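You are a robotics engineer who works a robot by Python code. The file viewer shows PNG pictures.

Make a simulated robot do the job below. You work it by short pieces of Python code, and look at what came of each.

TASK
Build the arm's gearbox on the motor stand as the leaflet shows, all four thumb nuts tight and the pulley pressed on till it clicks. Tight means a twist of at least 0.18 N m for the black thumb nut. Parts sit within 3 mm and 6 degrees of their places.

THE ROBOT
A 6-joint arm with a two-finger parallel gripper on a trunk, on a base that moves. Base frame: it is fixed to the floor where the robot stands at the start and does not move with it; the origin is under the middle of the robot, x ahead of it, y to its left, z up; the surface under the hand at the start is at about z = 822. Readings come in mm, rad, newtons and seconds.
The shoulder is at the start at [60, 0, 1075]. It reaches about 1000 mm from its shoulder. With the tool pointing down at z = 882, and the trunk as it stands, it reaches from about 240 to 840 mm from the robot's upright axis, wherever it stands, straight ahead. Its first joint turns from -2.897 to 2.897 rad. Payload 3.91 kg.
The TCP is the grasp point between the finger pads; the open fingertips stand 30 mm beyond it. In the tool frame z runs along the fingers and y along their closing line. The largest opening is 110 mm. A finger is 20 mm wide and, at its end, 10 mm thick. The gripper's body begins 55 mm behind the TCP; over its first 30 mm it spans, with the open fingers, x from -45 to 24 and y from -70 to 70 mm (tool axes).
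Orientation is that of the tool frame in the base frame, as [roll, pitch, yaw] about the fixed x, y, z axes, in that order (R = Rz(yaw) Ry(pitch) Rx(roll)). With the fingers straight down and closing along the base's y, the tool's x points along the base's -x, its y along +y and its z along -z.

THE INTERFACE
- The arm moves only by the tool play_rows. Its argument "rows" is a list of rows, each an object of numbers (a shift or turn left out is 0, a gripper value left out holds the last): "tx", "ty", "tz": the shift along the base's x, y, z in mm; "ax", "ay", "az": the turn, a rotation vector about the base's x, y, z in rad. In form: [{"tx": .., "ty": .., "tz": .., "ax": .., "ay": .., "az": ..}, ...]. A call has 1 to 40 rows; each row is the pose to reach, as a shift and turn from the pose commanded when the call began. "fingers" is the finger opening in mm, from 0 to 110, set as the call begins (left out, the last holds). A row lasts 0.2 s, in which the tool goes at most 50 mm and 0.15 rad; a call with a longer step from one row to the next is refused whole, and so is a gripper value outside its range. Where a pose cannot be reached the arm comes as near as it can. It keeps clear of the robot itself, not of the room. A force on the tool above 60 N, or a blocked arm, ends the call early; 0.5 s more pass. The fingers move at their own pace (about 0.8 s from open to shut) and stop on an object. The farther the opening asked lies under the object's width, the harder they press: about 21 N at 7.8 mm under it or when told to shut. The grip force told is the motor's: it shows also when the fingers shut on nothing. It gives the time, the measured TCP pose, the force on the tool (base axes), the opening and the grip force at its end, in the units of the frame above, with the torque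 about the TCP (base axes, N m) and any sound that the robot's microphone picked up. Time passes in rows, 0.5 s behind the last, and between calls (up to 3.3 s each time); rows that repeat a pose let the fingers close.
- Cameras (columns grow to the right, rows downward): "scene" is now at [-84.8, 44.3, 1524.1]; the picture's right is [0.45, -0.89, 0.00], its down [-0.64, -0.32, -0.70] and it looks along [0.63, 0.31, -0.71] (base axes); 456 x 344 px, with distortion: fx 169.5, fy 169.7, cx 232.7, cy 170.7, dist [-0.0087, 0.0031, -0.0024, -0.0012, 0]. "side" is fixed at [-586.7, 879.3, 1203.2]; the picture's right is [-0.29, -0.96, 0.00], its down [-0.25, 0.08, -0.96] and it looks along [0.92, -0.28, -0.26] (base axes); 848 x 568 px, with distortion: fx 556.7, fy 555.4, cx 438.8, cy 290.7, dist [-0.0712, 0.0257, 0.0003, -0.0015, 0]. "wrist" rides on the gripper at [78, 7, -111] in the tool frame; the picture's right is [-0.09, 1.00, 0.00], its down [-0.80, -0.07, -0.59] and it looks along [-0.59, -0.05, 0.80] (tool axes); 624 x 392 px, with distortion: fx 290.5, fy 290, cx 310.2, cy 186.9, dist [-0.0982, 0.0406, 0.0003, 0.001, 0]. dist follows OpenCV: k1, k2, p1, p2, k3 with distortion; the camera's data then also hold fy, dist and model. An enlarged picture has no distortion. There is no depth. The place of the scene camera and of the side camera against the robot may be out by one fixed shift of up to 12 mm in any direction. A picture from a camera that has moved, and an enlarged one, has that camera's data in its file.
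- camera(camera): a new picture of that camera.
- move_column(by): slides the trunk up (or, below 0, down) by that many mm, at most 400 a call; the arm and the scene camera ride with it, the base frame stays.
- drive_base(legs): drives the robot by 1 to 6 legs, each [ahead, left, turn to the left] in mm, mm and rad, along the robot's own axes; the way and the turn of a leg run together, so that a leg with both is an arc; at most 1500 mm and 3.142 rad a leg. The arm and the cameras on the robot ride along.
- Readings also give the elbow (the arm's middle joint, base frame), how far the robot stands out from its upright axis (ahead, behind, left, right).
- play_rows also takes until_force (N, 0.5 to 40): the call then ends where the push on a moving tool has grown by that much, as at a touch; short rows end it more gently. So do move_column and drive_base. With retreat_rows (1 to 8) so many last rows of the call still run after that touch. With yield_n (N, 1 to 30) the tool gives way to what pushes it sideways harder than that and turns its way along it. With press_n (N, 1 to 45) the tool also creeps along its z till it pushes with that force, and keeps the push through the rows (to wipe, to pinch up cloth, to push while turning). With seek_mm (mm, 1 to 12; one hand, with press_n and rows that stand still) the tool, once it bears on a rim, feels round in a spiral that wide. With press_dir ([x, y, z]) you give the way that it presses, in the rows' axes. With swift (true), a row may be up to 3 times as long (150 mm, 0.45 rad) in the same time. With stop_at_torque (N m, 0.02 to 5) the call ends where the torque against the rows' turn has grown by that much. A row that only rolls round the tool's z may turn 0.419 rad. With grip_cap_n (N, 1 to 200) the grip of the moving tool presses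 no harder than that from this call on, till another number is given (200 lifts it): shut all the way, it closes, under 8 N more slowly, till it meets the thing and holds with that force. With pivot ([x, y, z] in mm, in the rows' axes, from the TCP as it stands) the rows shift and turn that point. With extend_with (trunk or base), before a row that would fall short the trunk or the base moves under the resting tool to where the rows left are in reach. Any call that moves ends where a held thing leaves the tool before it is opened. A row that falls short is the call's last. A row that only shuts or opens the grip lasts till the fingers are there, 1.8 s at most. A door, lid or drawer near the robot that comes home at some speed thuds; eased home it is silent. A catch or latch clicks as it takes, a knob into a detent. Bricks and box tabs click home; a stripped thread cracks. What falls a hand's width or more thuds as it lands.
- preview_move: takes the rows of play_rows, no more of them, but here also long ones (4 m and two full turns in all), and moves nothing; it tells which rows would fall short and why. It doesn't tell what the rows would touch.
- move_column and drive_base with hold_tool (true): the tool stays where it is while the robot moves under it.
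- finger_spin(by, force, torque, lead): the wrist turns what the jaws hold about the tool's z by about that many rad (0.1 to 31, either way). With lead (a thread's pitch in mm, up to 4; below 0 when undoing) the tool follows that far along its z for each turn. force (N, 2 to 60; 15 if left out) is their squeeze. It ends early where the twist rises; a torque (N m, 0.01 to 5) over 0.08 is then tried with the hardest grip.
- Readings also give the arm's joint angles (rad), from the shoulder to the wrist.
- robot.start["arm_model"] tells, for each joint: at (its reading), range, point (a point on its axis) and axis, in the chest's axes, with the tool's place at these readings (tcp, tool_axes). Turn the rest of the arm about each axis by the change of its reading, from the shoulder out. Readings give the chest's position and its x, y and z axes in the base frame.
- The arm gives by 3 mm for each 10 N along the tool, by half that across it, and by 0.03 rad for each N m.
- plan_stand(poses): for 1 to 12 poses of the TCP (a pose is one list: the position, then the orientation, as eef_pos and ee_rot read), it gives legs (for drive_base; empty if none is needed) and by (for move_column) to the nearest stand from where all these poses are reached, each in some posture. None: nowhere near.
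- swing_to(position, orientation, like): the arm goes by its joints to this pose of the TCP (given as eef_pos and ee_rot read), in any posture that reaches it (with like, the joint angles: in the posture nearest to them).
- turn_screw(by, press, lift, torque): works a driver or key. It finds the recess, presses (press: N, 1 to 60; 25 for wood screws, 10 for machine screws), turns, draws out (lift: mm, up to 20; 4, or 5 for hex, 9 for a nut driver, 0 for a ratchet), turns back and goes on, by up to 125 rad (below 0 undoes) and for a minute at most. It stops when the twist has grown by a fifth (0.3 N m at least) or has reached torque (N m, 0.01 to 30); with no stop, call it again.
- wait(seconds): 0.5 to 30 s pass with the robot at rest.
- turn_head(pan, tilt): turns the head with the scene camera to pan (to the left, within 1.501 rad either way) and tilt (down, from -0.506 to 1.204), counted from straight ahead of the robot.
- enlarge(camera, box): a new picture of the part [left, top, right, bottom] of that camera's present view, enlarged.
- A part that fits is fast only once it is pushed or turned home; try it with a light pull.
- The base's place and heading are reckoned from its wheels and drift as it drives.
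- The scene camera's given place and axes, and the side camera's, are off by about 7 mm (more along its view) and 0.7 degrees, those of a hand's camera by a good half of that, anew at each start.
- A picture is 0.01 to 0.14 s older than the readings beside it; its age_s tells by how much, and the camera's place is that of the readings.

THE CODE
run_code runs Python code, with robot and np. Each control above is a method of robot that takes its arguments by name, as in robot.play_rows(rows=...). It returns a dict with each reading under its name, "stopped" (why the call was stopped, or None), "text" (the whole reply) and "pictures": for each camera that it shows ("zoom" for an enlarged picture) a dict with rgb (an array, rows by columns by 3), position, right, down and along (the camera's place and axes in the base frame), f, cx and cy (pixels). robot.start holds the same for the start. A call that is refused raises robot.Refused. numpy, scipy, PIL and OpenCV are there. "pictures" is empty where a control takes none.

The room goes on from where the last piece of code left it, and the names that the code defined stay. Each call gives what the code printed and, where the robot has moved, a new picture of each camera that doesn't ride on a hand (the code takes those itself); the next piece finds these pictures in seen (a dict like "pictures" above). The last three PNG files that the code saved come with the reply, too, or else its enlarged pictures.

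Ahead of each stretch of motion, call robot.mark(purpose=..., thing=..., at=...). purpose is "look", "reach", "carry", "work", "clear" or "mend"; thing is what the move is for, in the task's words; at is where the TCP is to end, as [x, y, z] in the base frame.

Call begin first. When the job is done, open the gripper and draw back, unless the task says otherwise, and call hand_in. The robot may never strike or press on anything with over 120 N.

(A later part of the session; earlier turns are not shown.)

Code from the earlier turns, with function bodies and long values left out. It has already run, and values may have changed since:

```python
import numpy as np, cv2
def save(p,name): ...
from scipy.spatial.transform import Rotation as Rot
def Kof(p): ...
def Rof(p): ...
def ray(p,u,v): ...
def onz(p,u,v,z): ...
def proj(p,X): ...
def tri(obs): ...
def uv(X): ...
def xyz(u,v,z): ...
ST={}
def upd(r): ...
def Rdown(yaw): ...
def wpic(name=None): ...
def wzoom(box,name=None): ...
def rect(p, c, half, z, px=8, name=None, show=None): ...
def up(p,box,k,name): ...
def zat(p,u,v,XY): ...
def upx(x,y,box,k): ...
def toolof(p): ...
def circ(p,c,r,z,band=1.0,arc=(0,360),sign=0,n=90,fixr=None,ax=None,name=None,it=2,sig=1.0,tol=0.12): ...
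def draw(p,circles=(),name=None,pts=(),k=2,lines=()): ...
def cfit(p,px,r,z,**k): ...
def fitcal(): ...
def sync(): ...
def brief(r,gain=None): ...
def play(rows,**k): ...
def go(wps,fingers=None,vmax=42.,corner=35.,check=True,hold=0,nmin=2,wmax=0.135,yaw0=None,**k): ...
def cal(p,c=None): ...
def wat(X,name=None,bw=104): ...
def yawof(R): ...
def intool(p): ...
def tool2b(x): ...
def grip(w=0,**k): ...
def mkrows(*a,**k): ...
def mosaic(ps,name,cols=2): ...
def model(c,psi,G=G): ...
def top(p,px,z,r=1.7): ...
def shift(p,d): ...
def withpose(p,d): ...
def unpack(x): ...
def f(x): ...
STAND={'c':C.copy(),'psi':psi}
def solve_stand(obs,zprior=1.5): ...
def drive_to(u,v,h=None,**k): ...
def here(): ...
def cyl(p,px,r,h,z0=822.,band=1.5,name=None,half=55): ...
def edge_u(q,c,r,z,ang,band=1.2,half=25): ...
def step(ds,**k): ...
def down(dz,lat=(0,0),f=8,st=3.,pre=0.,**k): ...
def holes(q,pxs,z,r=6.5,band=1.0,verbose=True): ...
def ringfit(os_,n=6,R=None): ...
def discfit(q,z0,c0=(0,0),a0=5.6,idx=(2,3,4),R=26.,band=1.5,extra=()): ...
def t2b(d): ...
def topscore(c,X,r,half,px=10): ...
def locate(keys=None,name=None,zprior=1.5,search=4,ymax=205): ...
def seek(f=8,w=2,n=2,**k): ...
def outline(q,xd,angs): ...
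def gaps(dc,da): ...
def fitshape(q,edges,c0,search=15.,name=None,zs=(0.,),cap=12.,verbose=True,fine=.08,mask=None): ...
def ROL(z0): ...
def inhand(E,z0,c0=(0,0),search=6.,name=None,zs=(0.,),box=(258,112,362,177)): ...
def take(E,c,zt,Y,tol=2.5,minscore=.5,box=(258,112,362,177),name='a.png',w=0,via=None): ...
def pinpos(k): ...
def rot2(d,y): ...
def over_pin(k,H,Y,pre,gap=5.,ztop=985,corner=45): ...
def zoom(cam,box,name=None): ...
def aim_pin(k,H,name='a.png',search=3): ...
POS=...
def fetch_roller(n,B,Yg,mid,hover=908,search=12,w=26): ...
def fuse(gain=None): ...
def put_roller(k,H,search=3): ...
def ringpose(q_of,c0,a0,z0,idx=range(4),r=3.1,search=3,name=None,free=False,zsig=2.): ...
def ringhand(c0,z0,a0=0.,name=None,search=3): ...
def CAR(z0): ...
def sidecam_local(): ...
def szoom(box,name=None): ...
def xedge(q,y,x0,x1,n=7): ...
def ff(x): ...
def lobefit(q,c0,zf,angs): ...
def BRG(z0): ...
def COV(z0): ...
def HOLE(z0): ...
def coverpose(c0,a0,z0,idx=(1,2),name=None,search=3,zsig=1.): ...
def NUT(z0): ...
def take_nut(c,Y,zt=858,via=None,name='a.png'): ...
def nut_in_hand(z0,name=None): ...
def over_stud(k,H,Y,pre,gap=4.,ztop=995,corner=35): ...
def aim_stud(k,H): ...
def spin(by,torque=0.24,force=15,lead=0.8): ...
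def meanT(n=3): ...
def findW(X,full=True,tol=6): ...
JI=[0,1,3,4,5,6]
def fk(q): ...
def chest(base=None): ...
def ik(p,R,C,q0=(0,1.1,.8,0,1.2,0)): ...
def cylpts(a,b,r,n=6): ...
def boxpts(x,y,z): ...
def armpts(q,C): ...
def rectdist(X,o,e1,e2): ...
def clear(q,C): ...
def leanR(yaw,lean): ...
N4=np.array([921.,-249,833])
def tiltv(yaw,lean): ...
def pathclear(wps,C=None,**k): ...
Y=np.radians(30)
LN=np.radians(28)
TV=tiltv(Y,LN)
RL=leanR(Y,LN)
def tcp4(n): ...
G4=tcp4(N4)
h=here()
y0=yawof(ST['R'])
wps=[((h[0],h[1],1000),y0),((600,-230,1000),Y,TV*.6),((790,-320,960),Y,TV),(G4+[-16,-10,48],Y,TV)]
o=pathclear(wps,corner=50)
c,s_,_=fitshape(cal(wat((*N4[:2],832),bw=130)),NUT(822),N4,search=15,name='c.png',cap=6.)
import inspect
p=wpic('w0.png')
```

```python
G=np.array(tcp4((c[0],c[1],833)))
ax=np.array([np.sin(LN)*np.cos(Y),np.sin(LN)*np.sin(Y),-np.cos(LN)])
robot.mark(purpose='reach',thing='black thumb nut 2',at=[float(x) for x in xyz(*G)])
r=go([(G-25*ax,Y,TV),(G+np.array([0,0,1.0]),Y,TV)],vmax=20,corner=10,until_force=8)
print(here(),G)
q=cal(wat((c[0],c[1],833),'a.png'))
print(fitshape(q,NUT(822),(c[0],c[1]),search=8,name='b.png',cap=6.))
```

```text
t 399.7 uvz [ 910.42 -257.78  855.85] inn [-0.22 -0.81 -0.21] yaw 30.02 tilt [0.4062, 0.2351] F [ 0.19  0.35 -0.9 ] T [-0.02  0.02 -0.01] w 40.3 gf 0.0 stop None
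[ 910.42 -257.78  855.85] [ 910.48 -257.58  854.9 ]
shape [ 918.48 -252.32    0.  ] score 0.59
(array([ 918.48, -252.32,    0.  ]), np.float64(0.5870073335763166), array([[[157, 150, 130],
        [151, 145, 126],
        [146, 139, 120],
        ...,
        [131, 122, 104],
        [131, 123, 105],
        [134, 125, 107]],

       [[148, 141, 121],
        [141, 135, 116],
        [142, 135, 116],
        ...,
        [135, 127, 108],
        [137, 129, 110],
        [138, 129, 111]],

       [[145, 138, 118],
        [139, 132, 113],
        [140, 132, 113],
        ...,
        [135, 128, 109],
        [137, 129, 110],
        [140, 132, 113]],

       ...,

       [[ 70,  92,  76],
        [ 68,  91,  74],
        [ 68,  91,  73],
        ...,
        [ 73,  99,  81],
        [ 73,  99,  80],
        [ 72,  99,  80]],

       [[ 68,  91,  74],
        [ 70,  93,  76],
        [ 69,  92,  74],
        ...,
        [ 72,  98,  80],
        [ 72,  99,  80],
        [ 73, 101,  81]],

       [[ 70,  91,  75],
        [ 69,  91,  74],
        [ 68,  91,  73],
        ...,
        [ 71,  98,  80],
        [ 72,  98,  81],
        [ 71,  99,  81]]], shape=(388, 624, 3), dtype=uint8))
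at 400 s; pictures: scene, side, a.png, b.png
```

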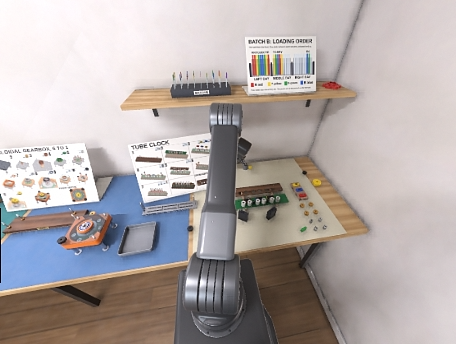

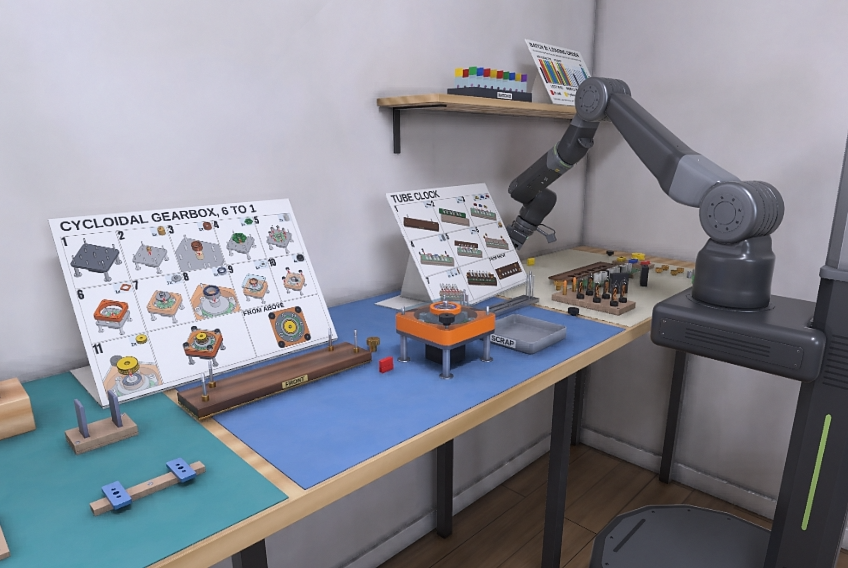

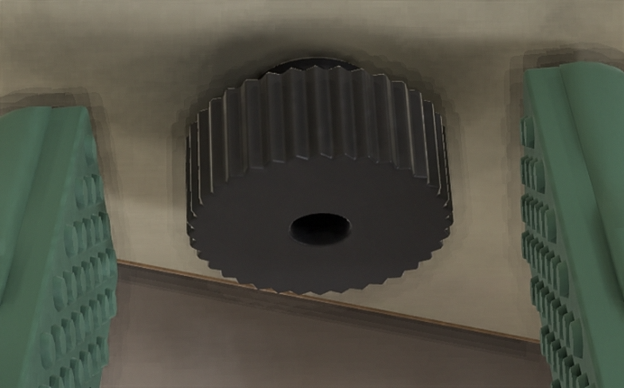

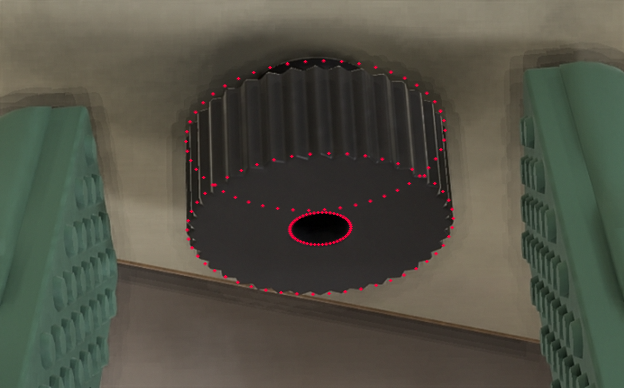

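```python
r=grip(0)
q=cal(wat((c[0],c[1],833),'a.png'))
res=fitshape(q,NUT(822),(918.5,-252.3),search=5,name='b.png',cap=6.)
cn=res[0]; print(cn, here(), cn[:2]-here()[:2], 822-here()[2])
OFF=np.array([cn[0],cn[1],822])-here()
print(OFF)
print(ST.keys())
```

```text
t 400.5 uvz [ 910.36 -257.88  855.86] inn [-0.3  -0.47  0.08] yaw 30.04 tilt [0.4055, 0.2359] F [-1.06  0.35 -0.2 ] T [-0.01  0.04  0.  ] w 25.1 gf 21.2 stop None
    ['mean force: [0.12, 0.17, -0.14]']
shape [ 918.94 -252.82    0.  ] score 0.57
[ 918.94 -252.82    0.  ] [ 910.36 -257.88  855.86] [8.58 5.06] -33.86076685799355
[  8.58   5.06 -33.86]
dict_keys(['r', 'p', 'R', 'base', 'w', 'rp', 'pic', 'mp', 'dr'])
at 401 s; pictures: scene, side, a.png, b.png
```

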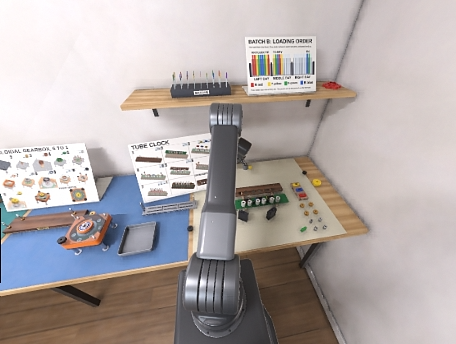

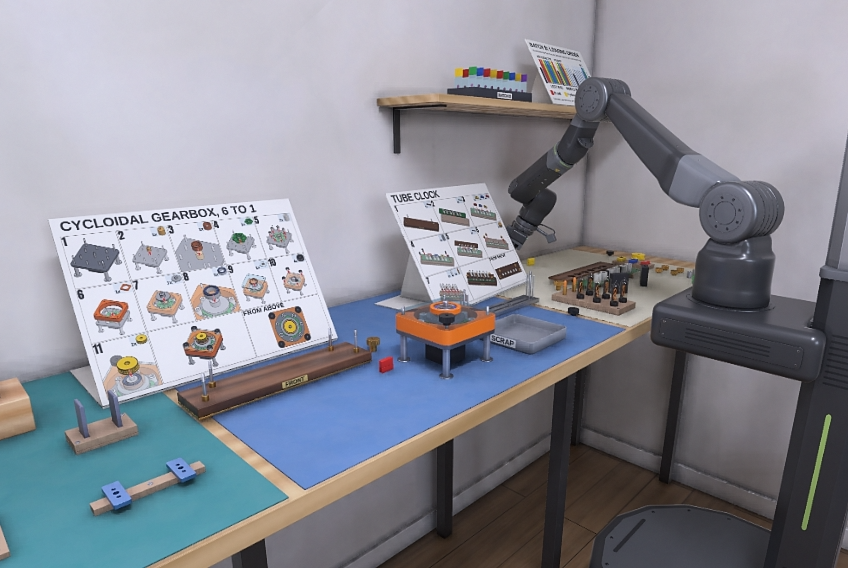

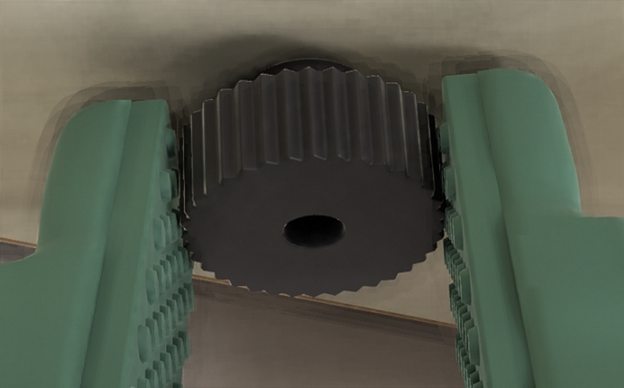

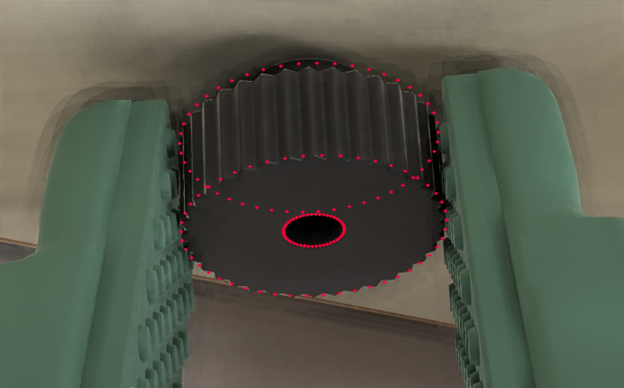

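```python
S=np.array(pinpos('sBR')); print(S, STAND)
h=here()
tgt=np.array([S[0],S[1],881.5+39.2+6])-OFF
print(tgt)
wps=[(h+np.array([-5,-3,20]),Y,TV),(h+np.array([-18,-10,50]),Y,TV),(np.array([790,-320,960.]),Y,TV),(np.array([600,-230,1005.]),Y,TV),(np.array([560,100,1005.]),Y,TV),(tgt+np.array([0,0,35]),Y,TV),(tgt,Y,TV)]
print(pathclear(wps))
```

```text
[589.95 336.02 920.75] {'c': array([537.44, 387.5 , 881.54]), 'psi': np.float64(0.009836675379949839)}
[581.37 330.96 960.56]
26 min leaflet, wall, side, shelf [ 40.3  22.1 391.   41.7] ik 0.0 min wrist bend 0.07
[[ 40.3   22.1  442.3   64.5    0.     0.71]
 [ 42.    31.6  437.2   52.6    0.     0.73]
 [ 51.    60.   422.6   43.2    0.     0.74]
 [ 81.7   92.7  405.9   41.7    0.     0.75]
 [ 96.6  126.3  391.    43.3    0.     0.76]
 [106.   163.9  394.3   50.2    0.     0.74]
 [116.1  200.   411.    59.6    0.     0.71]
 [137.3  235.9  428.    77.8    0.     0.68]
 [161.4  271.8  445.   101.6    0.     0.65]
 [184.8  307.4  462.7  130.4    0.     0.63]
 [195.5  330.8  494.5  152.3    0.     0.59]
 [194.2  336.7  534.7  163.8    0.     0.52]
 [193.5  341.6  575.   177.6    0.     0.44]
 [192.7  346.5  615.4  198.2    0.     0.36]
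 [192.   351.4  655.7  229.9    0.     0.28]
 [191.3  356.3  687.9  237.4    0.     0.2 ]
 [190.5  361.2  694.1  241.9    0.     0.13]
 [189.7  365.9  712.6  246.3    0.     0.07]
 [185.3  367.2  729.9  247.7    0.     0.12]
 [176.7  364.   757.   245.4    0.     0.17]
 [167.5  360.3  786.7  242.6    0.     0.23]
 [158.3  356.5  817.6  239.9    0.     0.29]
 [153.5  352.8  849.1  239.9    0.     0.35]
 [158.3  349.1  881.1  246.5    0.     0.41]
 [155.8  347.8  893.3  256.4    0.     0.38]
 [151.2  347.8  893.7  260.5    0.     0.35]]
at 401 s; pictures: none, as the robot has not moved
```

```python
Y2=np.radians(40)
TV2=tiltv(Y2,LN)
OFF2=np.array([*rot2(OFF[:2],Y2-Y),OFF[2]]) if False else np.array([OFF[0]*np.cos(Y2-Y)-OFF[1]*np.sin(Y2-Y),OFF[0]*np.sin(Y2-Y)+OFF[1]*np.cos(Y2-Y),OFF[2]])
tgt=np.array([S[0],S[1],920.75+6])-OFF2
print(OFF2,tgt)
wps=[(h+np.array([-5,-3,20]),Y,TV),(h+np.array([-18,-10,50]),Y,TV),(np.array([790,-320,960.]),Y,TV),(np.array([630,-230,1000.]),Y,tiltv(Y,np.radians(14))),(np.array([600,100,1005.]),np.radians(35),tiltv(np.radians(35),np.radians(14))),(tgt+np.array([0,-10,35]),Y2,TV2),(tgt,Y2,TV2)]
print(pathclear(wps))
```

```text
[  7.57   6.47 -33.86] [582.38 329.55 960.61]
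25 min leaflet, wall, side, shelf [ 40.3  22.1 391.4  41.6] ik 0.0 min wrist bend 0.28
[[ 40.3   22.1  442.3   64.5    0.     0.71]
 [ 42.1   31.7  437.1   52.5    0.     0.73]
 [ 51.3   60.3  422.4   43.2    0.     0.74]
 [ 82.2   93.2  405.6   41.6    0.     0.75]
 [ 96.7  127.1  391.4   43.     0.     0.76]
 [104.8  165.2  400.7   47.     0.     0.75]
 [113.8  200.4  422.8   52.7    0.     0.72]
 [134.5  232.4  444.6   64.1    0.     0.71]
 [157.5  264.5  466.5   84.5    0.     0.7 ]
 [170.2  289.6  496.9  106.4    0.     0.69]
 [167.   296.3  536.9  121.6    0.     0.66]
 [165.1  299.4  577.6  136.6    0.     0.63]
 [163.3  302.5  618.2  148.3    0.     0.6 ]
 [161.5  305.6  658.5  151.5    0.     0.58]
 [159.7  308.7  698.   154.6    0.     0.57]
 [157.9  311.9  720.   157.8    0.     0.57]
 [156.   315.   738.1  160.9    0.     0.57]
 [153.6  318.5  757.5  166.6    0.     0.56]
 [150.   322.8  776.7  176.9    0.     0.52]
 [146.1  327.3  797.   188.2    0.     0.47]
 [142.4  331.8  818.8  199.     0.     0.43]
 [142.4  336.4  842.3  211.     0.     0.39]
 [152.6  340.9  868.   228.3    0.     0.36]
 [153.5  342.2  885.4  239.8    0.     0.31]
 [151.   342.2  892.7  245.1    0.     0.28]]
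at 401 s; pictures: none, as the robot has not moved
```

```python
tgt=np.array([S[0],S[1],920.75+7])-OFF
wps=[(h+np.array([-5,-3,20]),Y,TV),(h+np.array([-18,-10,50]),Y,TV),(np.array([790,-320,960.]),Y,TV),(np.array([630,-230,1000.]),Y,tiltv(Y,np.radians(14))),(np.array([600,100,1005.]),Y,tiltv(Y,np.radians(14))),(tgt+np.array([0,-10,38]),Y,TV),(tgt,Y,TV)]
print(pathclear(wps)[-3:] if pathclear(wps) is not None else '')
robot.mark(purpose='carry',thing='black thumb nut 2',at=[float(x) for x in xyz(*tgt)])
r=go(wps,vmax=40,corner=30)
print(here(),tgt)
p=wpic('w0.png')
q=cal(wat((S[0],S[1],925),'a.png',bw=130))
```

```text
25 min leaflet, wall, side, shelf [ 40.3  22.1 391.3  41.6] ik 0.0 min wrist bend 0.35
25 min leaflet, wall, side, shelf [ 40.3  22.1 391.3  41.6] ik 0.0 min wrist bend 0.35
[[155.7  347.2  878.2  241.1    0.     0.42]
 [154.5  347.8  890.5  255.1    0.     0.38]
 [151.5  347.8  893.7  260.2    0.     0.35]]
t 406.7 uvz [581.39 330.9  961.72] inn [ 0.1  -0.27  0.53] yaw 29.99 tilt [0.4061, 0.2341] F [0.15 0.49 0.2 ] T [-0.02 -0.04 -0.02] w 25.1 gf 20.6 stop None
[581.39 330.9  961.72] [581.37 330.96 961.61]
at 407 s; pictures: scene, side, w0.png, a.png
```

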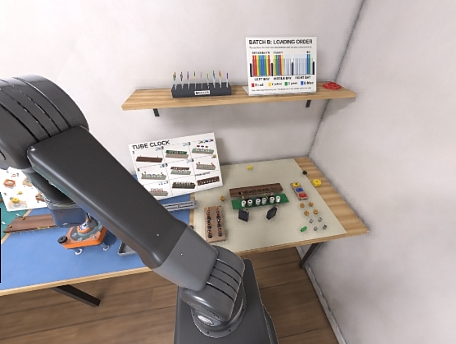

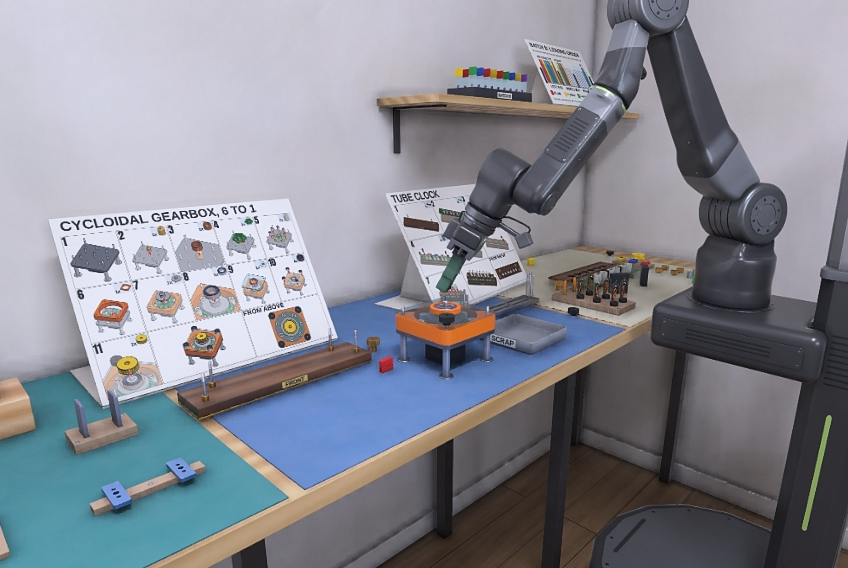

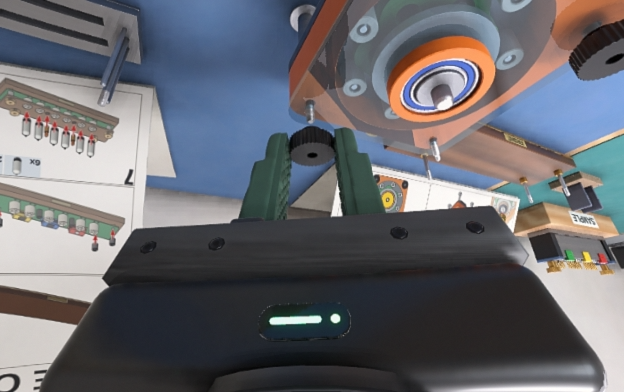

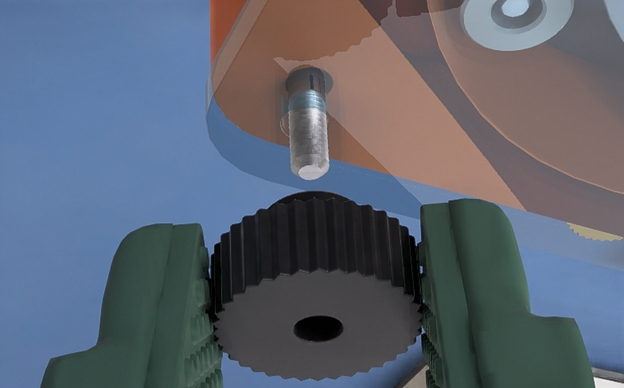

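```python
hh=here()
zb=hh[2]+OFF[2]
res=fitshape(q,NUT(zb),tuple(hh[:2]+OFF[:2]),search=4,name='b.png',cap=6.)
print('nut',res[0],zb)
print(locate(['sBR','sBL'],name='c.png'))
print(pinpos('sBR'),STAND)
```

```text
shape [590.37 336.04   0.  ] score 0.7
nut [590.37 336.04   0.  ] 927.855707576878
stand [538.23 387.97 881.31] psi 0.25 {'sBR': 0.0, 'sBL': 0.0}
[({'position': array([ 284.8,  467.7, 1023.9]), 'right': array([-0.81,  0.59,  0.04]), 'down': array([0.29, 0.33, 0.9 ]), 'along': array([ 0.52,  0.74, -0.44]), 'f': 1695.2, 'cx': 307.7, 'cy': 580.7, 'age_s': 0.102, 'rgb': array([[[ 88, 114, 158],
        [ 88, 114, 158],
        [ 87, 113, 157],
        ...,
        [138, 153, 163],
        [136, 152, 162],
        [137, 153, 163]],

       [[ 87, 114, 156],
        [ 87, 114, 157],
        [ 88, 115, 158],
        ...,
        [136, 152, 163],
        [136, 152, 163],
        [135, 152, 162]],

       [[ 87, 115, 156],
        [ 87, 115, 157],
        [ 87, 115, 157],
        ...,
        [135, 150, 161],
        [136, 152, 162],
        [134, 151, 162]],

       ...,

       [[ 86, 113, 153],
        [ 86, 113, 153],
        [ 86, 114, 153],
        ...,
        [ 51,  67,  59],
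        [ 50,  66,  58],
        [ 52,  67,  60]],

       [[ 85, 113, 151],
        [ 84, 112, 150],
        [ 85, 112, 151],
        ...,
        [ 49,  65,  58],
        [ 50,  66,  59],
        [ 49,  65,  58]],

       [[ 86, 114, 152],
        [ 84, 112, 151],
        [ 86, 113, 152],
        ...,
        [ 48,  64,  58],
        [ 49,  64,  59],
        [ 50,  65,  60]]], shape=(388, 624, 3), dtype=uint8), 'tp': array([353.28, 568.07, 961.72]), 'tR': array([[-0.46, -0.85,  0.25],
       [-0.75,  0.52,  0.4 ],
       [-0.47, -0.  , -0.88]]), 'w': 25.1}, 'sBR', array([309.88, 197.95])), ({'position': array([ 284.8,  467.7, 1023.9]), 'right': array([-0.81,  0.59,  0.04]), 'down': array([0.29, 0.33, 0.9 ]), 'along': array([ 0.52,  0.74, -0.44]), 'f': 1647.5, 'cx': -432.6, 'cy': 379.2, 'age_s': 0.102, 'rgb': array([[[ 96,  81,  79],
        [ 97,  82,  80],
        [ 97,  82,  80],
        ...,
        [ 52,  69,  96],
        [ 52,  69,  97],
        [ 51,  68,  95]],

       [[ 96,  81,  78],
        [ 97,  82,  79],
        [ 98,  82,  80],
        ...,
        [ 51,  68,  95],
        [ 54,  71,  98],
        [ 53,  70,  97]],

       [[ 97,  82,  80],
        [ 98,  82,  80],
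        [ 96,  80,  79],
        ...,
        [ 49,  64,  91],
        [ 51,  66,  94],
        [ 49,  65,  92]],

       ...,

       [[ 66,  98,  75],
        [ 64,  94,  73],
        [ 58,  85,  67],
        ...,
        [146, 123,  97],
        [148, 125,  98],
        [147, 124,  97]],

       [[ 59,  75,  66],
        [ 64,  79,  71],
        [ 69,  81,  76],
        ...,
        [145, 122,  96],
        [148, 125,  98],
        [145, 122,  95]],

       [[ 77,  82,  82],
        [ 96, 101, 102],
        [112, 115, 117],
        ...,
        [143, 121,  94],
        [147, 125,  98],
        [143, 120,  93]]], shape=(388, 624, 3), dtype=uint8), 'tp': array([353.28, 568.07, 961.72]), 'tR': array([[-0.46, -0.85,  0.25],
       [-0.75,  0.52,  0.4 ],
       [-0.47, -0.  , -0.88]]), 'w': 25.1}, 'sBL', array([298.54, 198.52]))]
[590.45 336.19 920.52] {'c': array([538.23, 387.97, 881.31]), 'psi': np.float64(0.004277542295742513)}
at 407 s; pictures: b.png, c.png
```

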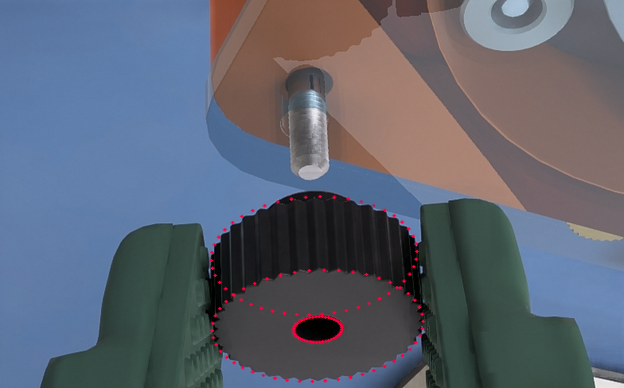

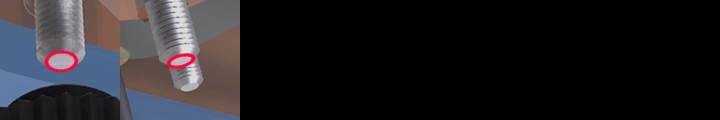

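```python
z=robot.enlarge(camera='side',box=[420,275,475,320])
from PIL import Image
im=z['pictures']['zoom']['rgb']; print(im.shape)
Image.fromarray(im).save('s.png')
```

```text
(572, 848, 3)
at 407 s; pictures: s.png
```

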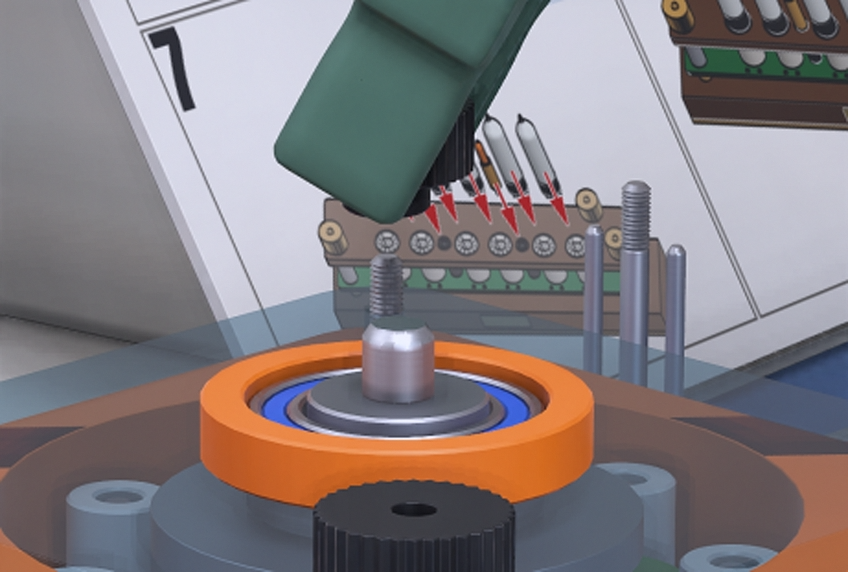

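```python
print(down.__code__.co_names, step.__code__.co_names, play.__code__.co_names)
d=np.array(pinpos('sBR'))[:2]-res[0][:2]; print(d)
robot.mark(purpose='carry',thing='black thumb nut 2',at=[float(x) for x in xyz(*(here()+np.array([0,0,-12])))])
rows=[{'tx':0.,'ty':0.,'tz':-2.0*(i+1)} for i in range(8)]
r=play(rows,until_force=5)
print(here(), here()[2]+OFF[2]-881.4)
q=cal(wat((S[0],S[1],920),'a.png',bw=130))
z=robot.enlarge(camera='side',box=[420,275,475,320]); Image.fromarray(z['pictures']['zoom']['rgb']).save('s.png')
```

```text
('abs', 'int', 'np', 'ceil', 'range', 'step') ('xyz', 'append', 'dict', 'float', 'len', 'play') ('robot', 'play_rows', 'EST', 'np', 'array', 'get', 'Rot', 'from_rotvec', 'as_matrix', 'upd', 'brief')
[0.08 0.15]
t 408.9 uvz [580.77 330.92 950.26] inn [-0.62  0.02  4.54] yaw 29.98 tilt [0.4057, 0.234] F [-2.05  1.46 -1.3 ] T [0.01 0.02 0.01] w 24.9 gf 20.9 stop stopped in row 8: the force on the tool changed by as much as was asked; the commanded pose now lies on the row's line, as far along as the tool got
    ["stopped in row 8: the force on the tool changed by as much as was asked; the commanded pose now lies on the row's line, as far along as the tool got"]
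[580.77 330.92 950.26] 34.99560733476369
at 409 s; pictures: scene, side, a.png, s.png
```

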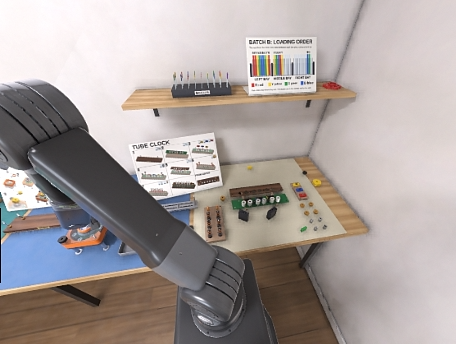

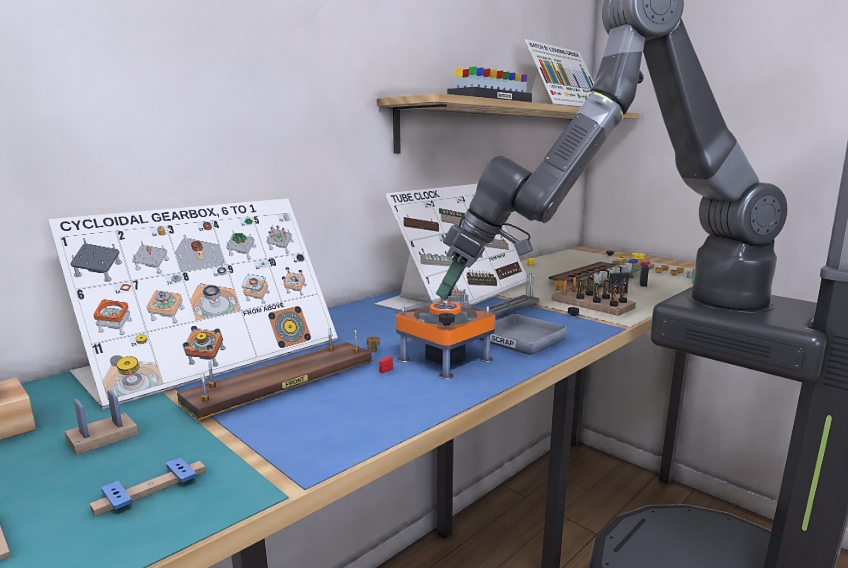

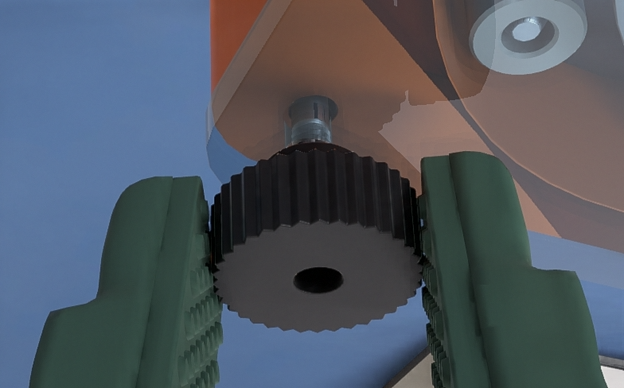

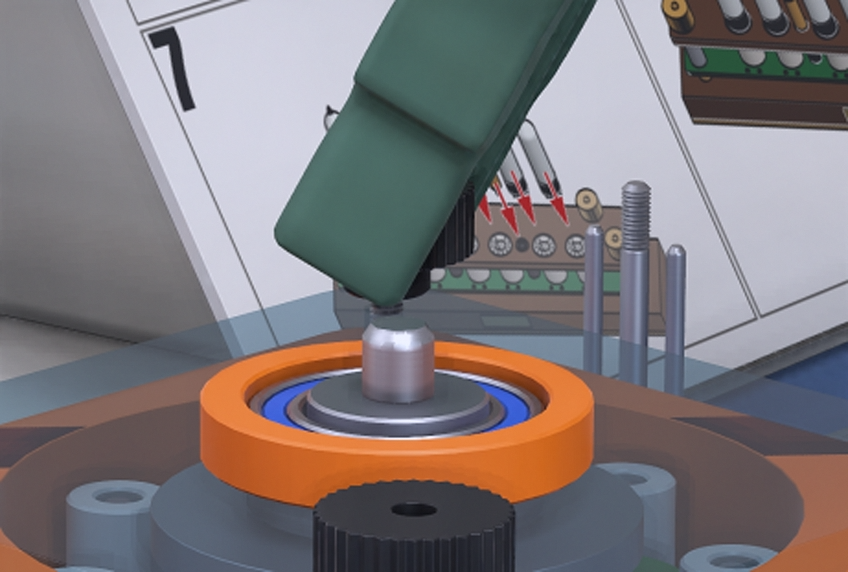

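```python
S=np.array(pinpos('sBR'))
T=np.array([S[0],S[1],952.4])
robot.mark(purpose='reach',thing='black thumb nut 2 on its stud',at=[float(x) for x in xyz(*T)])
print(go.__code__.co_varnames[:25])
r=grip(38)
r=go([(T,Y,np.zeros(3))],vmax=10)
print(here(),T)
q=cal(wat((S[0],S[1],925),'a.png',bw=130))
res=fitshape(q,NUT(916.4),(S[0],S[1]),search=4,name='b.png',cap=6.); print(res[0])
z=robot.enlarge(camera='side',box=[420,275,475,320]); Image.fromarray(z['pictures']['zoom']['rgb']).save('s.png')
```

```text
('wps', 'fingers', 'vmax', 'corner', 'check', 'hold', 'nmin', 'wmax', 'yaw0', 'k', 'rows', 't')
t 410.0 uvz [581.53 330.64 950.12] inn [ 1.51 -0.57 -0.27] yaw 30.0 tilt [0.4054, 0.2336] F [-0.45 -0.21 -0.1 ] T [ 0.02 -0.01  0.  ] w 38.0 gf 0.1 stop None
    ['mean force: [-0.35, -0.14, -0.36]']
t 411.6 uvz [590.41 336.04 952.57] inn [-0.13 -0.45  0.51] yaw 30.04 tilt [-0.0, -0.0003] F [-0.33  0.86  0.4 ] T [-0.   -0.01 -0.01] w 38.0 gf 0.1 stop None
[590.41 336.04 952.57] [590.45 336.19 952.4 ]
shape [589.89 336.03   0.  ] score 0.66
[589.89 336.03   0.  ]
at 412 s; pictures: scene, side, a.png, b.png, s.png
```

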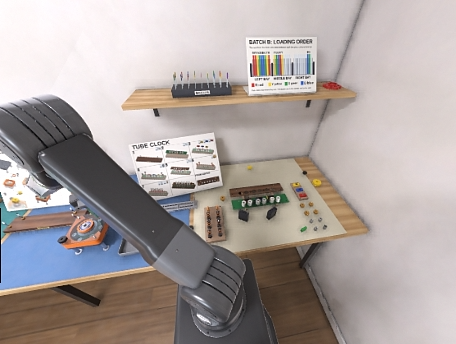

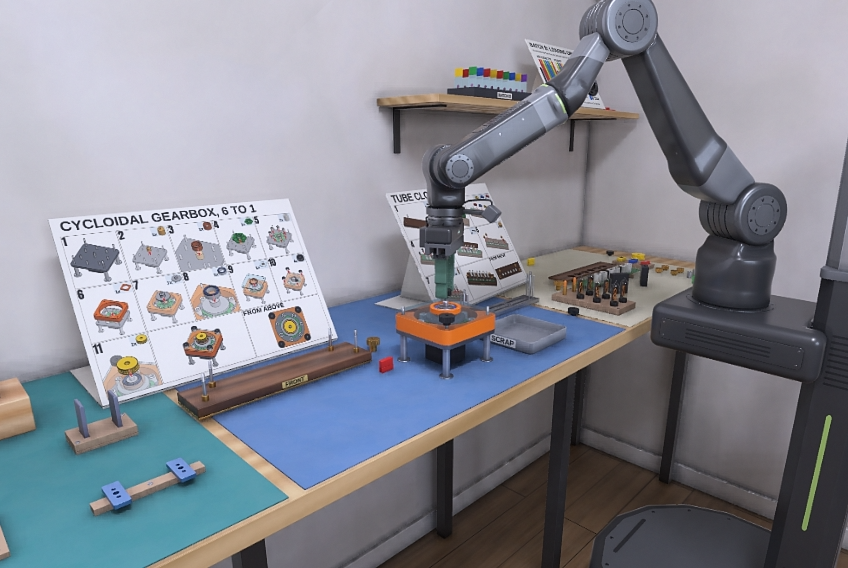

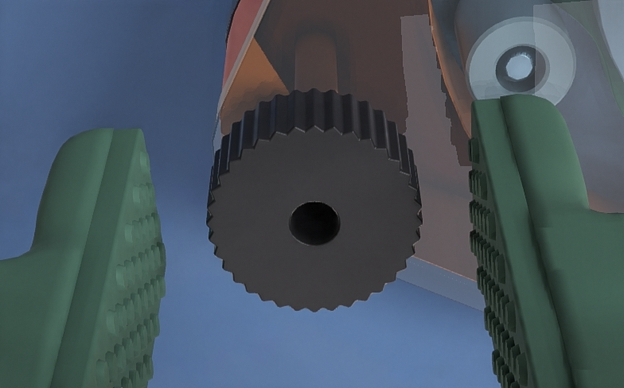

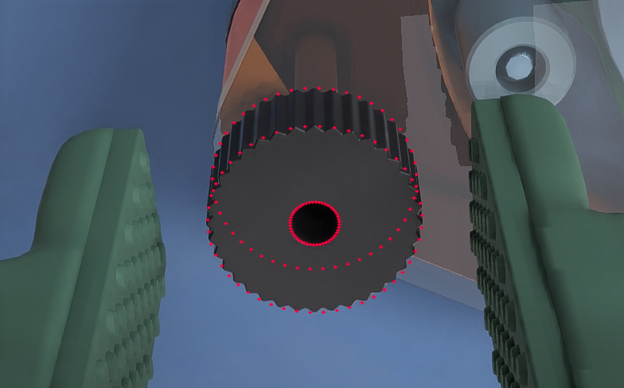

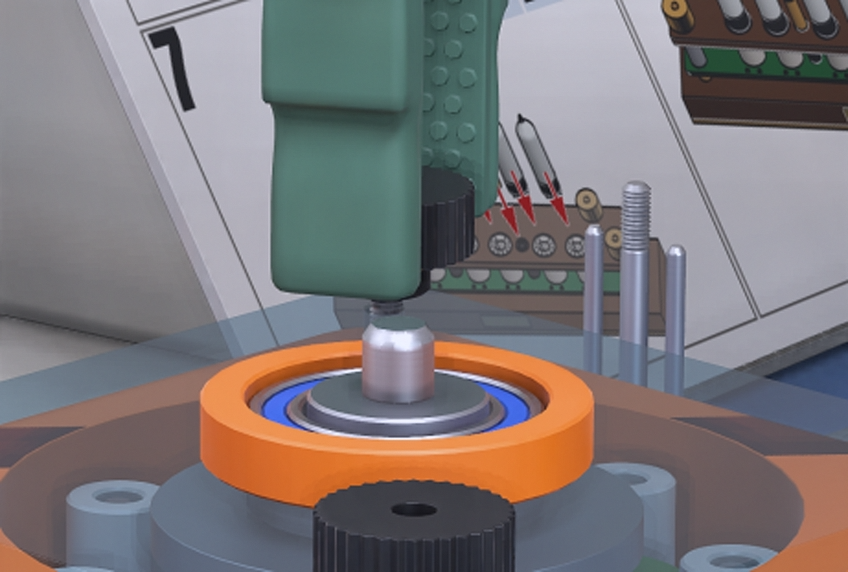

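```python
robot.mark(purpose='work',thing='black thumb nut 2',at=[float(x) for x in xyz(S[0],S[1],948)])
r=spin(31)
print(r['text'][-700:])
```

```text
t 470.7 uvz [590.57 334.96 953.49] inn [ 0.16 -1.08  0.92] yaw -90.61 tilt [-0.0076, -0.0039] F [-0.58 -0.03  0.7 ] T [0.04 0.03 0.  ] w 39.0 gf 0.0 stop None
    ['mean force: [0.38, -0.06, -0.09]', 'fingers rolled: 17.802', 'strokes: 7']
   q [-0.986, 0.873, 0.0, 1.25, 0.007, 1.025, 2.574]
time: 470.7
eef_pos: [358.6, 577.0, 954.0]
ee_rot: [-3.134, 0.004, 2.057]
wrist_force: [-0.5, -0.3, 0.7]
mean force: [0.38, -0.06, -0.09]
torque: [0.02, 0.04, 0.0]
width: 39.0
finger_force: 0.0
joint angles: [-0.986, 0.873, 0.0, 1.25, 0.007, 1.025, 2.574]
elbow: [273.6, 303.9, 1393.1]
trunk travel left (down, up): [-490.0, 50.0]
robot x, y, heading: [197.7, -25.6, 0.506]
stands out: [490.0, 280.0, 551.0, 280.0]
chest position: [197.9, -22.0, 1074.8]
chest axes: [[0.8741, 0.4857, -0.0008], [-0.4857, 0.8741, -0.0017], [-0.0002, 0.0019, 1.0]]
head pan, tilt: [-0.148, 0.723]
fingers rolled: 17.802
strokes: 7
at 471 s; pictures: scene, side
```

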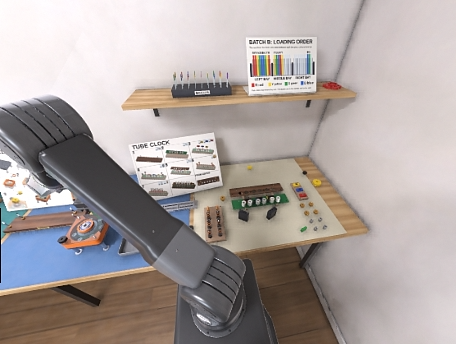

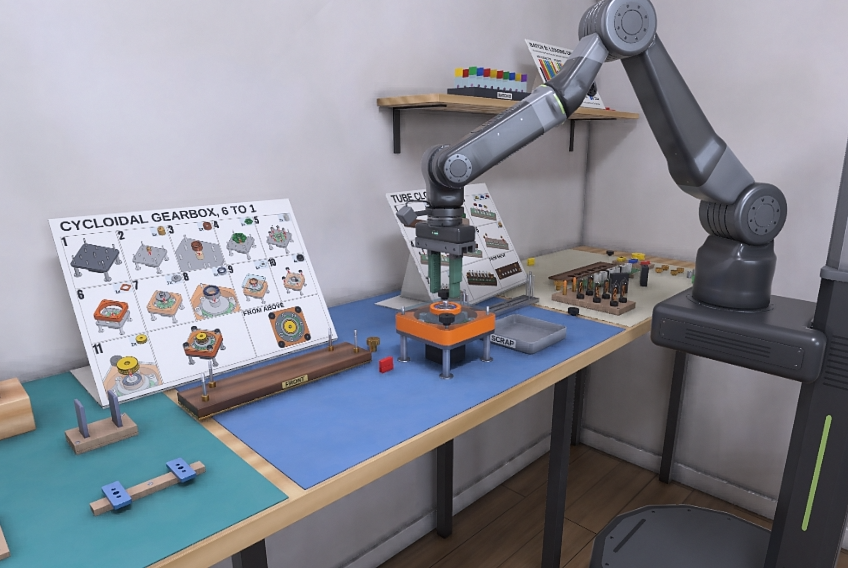

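```python
z=robot.enlarge(camera='side',box=[420,275,475,320]); Image.fromarray(z['pictures']['zoom']['rgb']).save('s.png')
q=cal(wat((S[0],S[1],925),'a.png',bw=130))
```

```text
at 471 s; pictures: s.png, a.png
```

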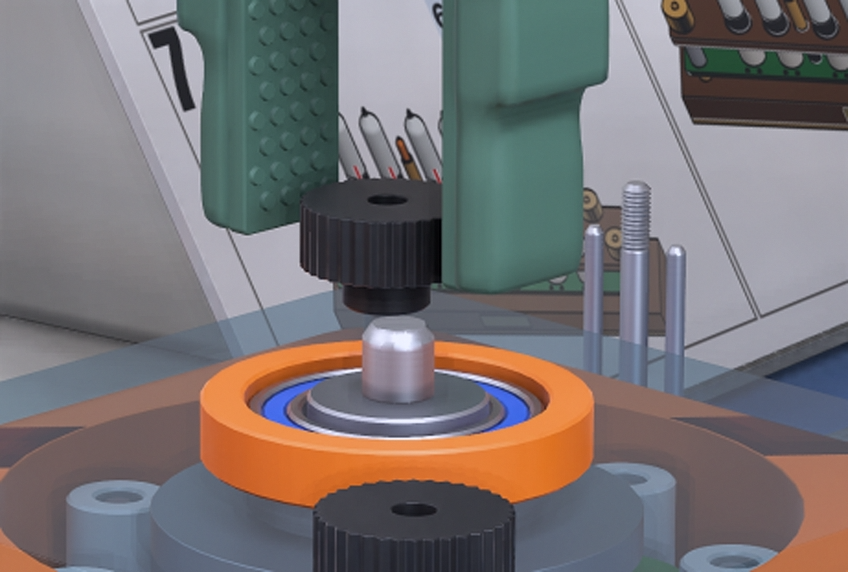

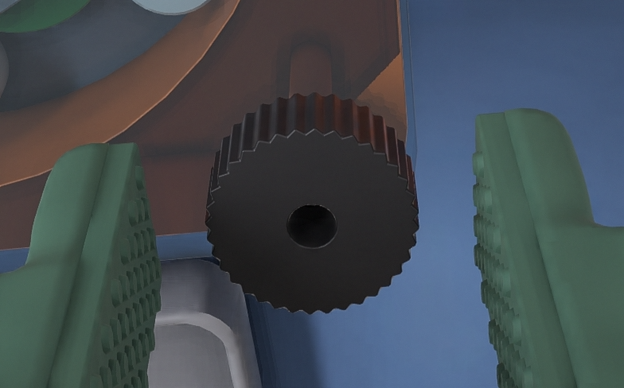

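```python
r=play([{'tz':-3.0}])
r=spin(31)
print(r['text'][-300:])
z=robot.enlarge(camera='side',box=[420,275,475,320]); Image.fromarray(z['pictures']['zoom']['rgb']).save('s.png')
```

```text
t 471.2 uvz [590.66 334.79 950.24] inn [ 0.19 -0.33 -0.51] yaw -90.61 tilt [-0.0079, -0.0041] F [-0.17  0.32 -1.  ] T [-0.05 -0.02  0.02] w 39.0 gf 0.0 stop None
t 537.0 uvz [590.04 336.66 950.19] inn [-0.63  1.87 -0.04] yaw 48.24 tilt [-0.008, -0.0182] F [-0.17  0.32 -0.7 ] T [-0.03  0.04  0.01] w 39.5 gf 0.0 stop the twist at the wrist rose to the torque asked for
    ['mean force: [0.09, 0.03, -0.24]', 'fingers rolled: 13.212', 'strokes: 7', 'stopped: the twist at the wrist rose to the torque asked for']
   q [-0.99, 0.881, 0.0, 1.241, -0.002, 1.037, 0.159]
]
stands out: [491.0, 280.0, 544.0, 280.0]
chest position: [197.9, -22.0, 1074.8]
chest axes: [[0.8741, 0.4857, -0.0008], [-0.4857, 0.8741, -0.0018], [-0.0002, 0.0019, 1.0]]
head pan, tilt: [-0.148, 0.723]
fingers rolled: 13.212
strokes: 7
stopped: the twist at the wrist rose to the torque asked for
at 537 s; pictures: scene, side, s.png
```

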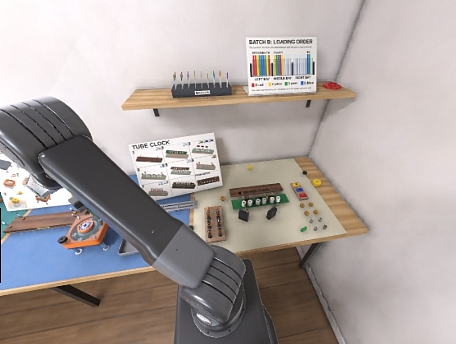

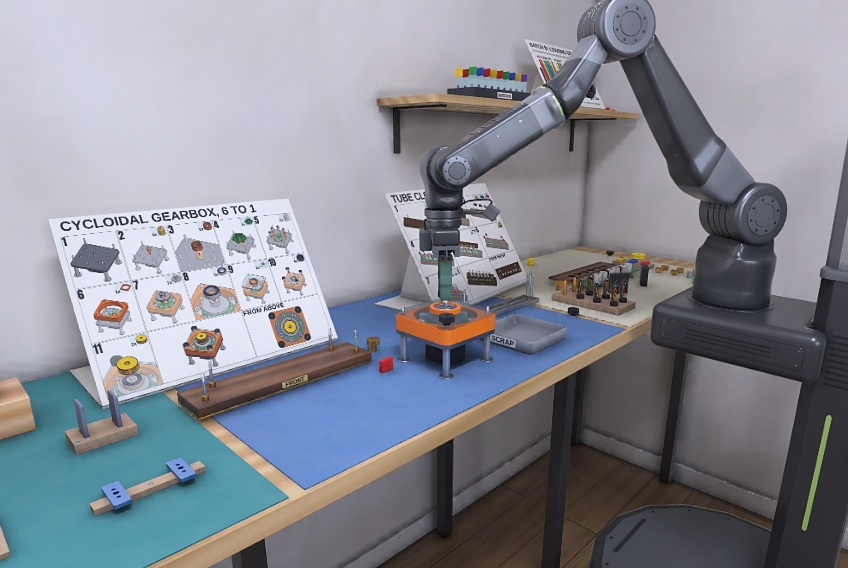

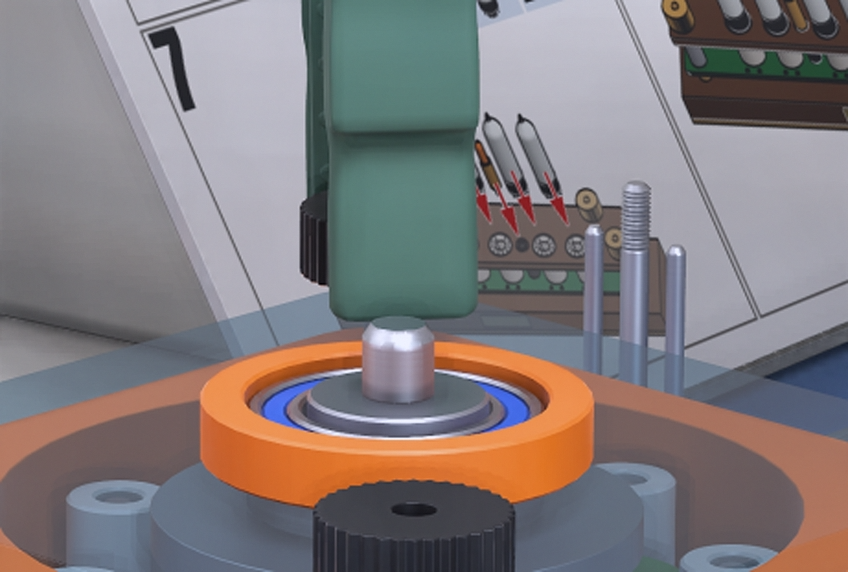

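```python
q=cal(wat((S[0],S[1],925),'a.png',bw=130))
for z0 in (911,912,913,914):
    res=fitshape(q,NUT(z0),(S[0],S[1]),search=4,name='b.png',cap=6.); print(z0,res[0],res[1])
print(POS['nut2'])
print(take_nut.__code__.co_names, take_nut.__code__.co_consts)
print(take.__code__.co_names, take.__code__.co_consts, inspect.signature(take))
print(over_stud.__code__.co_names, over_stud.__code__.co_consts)
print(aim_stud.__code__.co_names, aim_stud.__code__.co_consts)
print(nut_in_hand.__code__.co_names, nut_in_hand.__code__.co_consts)
zoom('scene',[110,190,240,290],'c.png');
```

```text
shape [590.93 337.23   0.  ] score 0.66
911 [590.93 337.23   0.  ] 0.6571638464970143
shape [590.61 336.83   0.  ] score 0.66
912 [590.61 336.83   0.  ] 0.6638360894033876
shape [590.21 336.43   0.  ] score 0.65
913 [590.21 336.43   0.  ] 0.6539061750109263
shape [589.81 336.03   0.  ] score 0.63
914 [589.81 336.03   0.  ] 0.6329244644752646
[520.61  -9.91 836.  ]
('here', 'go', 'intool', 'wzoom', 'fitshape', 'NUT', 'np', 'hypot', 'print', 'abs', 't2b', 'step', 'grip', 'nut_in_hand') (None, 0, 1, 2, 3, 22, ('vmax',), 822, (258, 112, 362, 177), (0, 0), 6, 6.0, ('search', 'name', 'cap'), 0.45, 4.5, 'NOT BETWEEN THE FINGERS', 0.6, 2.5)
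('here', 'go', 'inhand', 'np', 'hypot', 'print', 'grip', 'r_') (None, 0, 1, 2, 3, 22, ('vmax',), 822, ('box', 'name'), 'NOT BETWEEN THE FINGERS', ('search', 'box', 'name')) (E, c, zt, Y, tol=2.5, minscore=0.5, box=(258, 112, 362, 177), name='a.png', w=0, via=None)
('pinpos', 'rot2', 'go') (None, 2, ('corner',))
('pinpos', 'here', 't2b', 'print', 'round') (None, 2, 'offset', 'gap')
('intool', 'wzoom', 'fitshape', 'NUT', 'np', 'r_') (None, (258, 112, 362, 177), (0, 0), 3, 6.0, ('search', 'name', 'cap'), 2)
at 537 s; pictures: a.png, b.png, c.png
```

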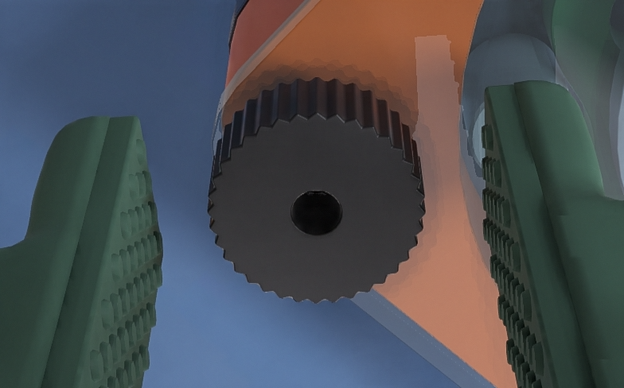

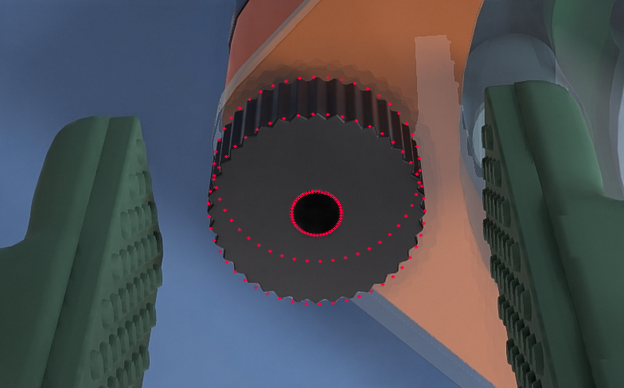

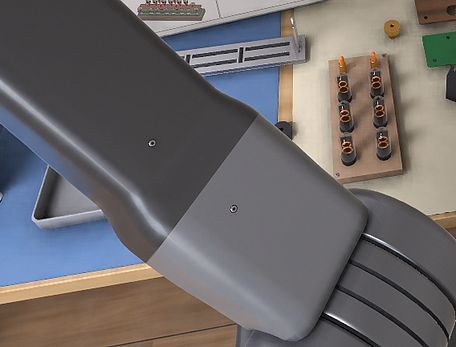

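```python
Y=np.radians(45)
h=here(); c=np.array(POS['nut2'][:2])
wps=[(h+np.array([0,0,45]),yawof(ST['R']),np.zeros(3)),(np.array([c[0]+5,c[1]+60,985.]),Y,np.zeros(3)),(np.array([c[0],c[1],905.]),Y,np.zeros(3))]
robot.mark(purpose='reach',thing='black thumb nut 3',at=[float(x) for x in xyz(c[0],c[1],858)])
r=go(wps,fingers=40,vmax=42,corner=35)
p=wpic('w0.png')
q=cal(wat((c[0],c[1],833),'a.png'))
res=fitshape(q,NUT(822),tuple(c),search=15,name='b.png',cap=6.); print(res[0],res[1])
```

```text
t 540.2 uvz [520.74 -10.14 905.36] inn [ 0.26 -0.47  0.72] yaw 45.05 tilt [0.0, 0.0006] F [ 0.38 -0.77 -0.3 ] T [ 0.04 -0.    0.01] w 39.5 gf 0.0 stop None
shape [520.09 -10.19   0.  ] score 0.57
[520.09 -10.19   0.  ] 0.5739458950893758
at 540 s; pictures: scene, side, w0.png, a.png, b.png
```

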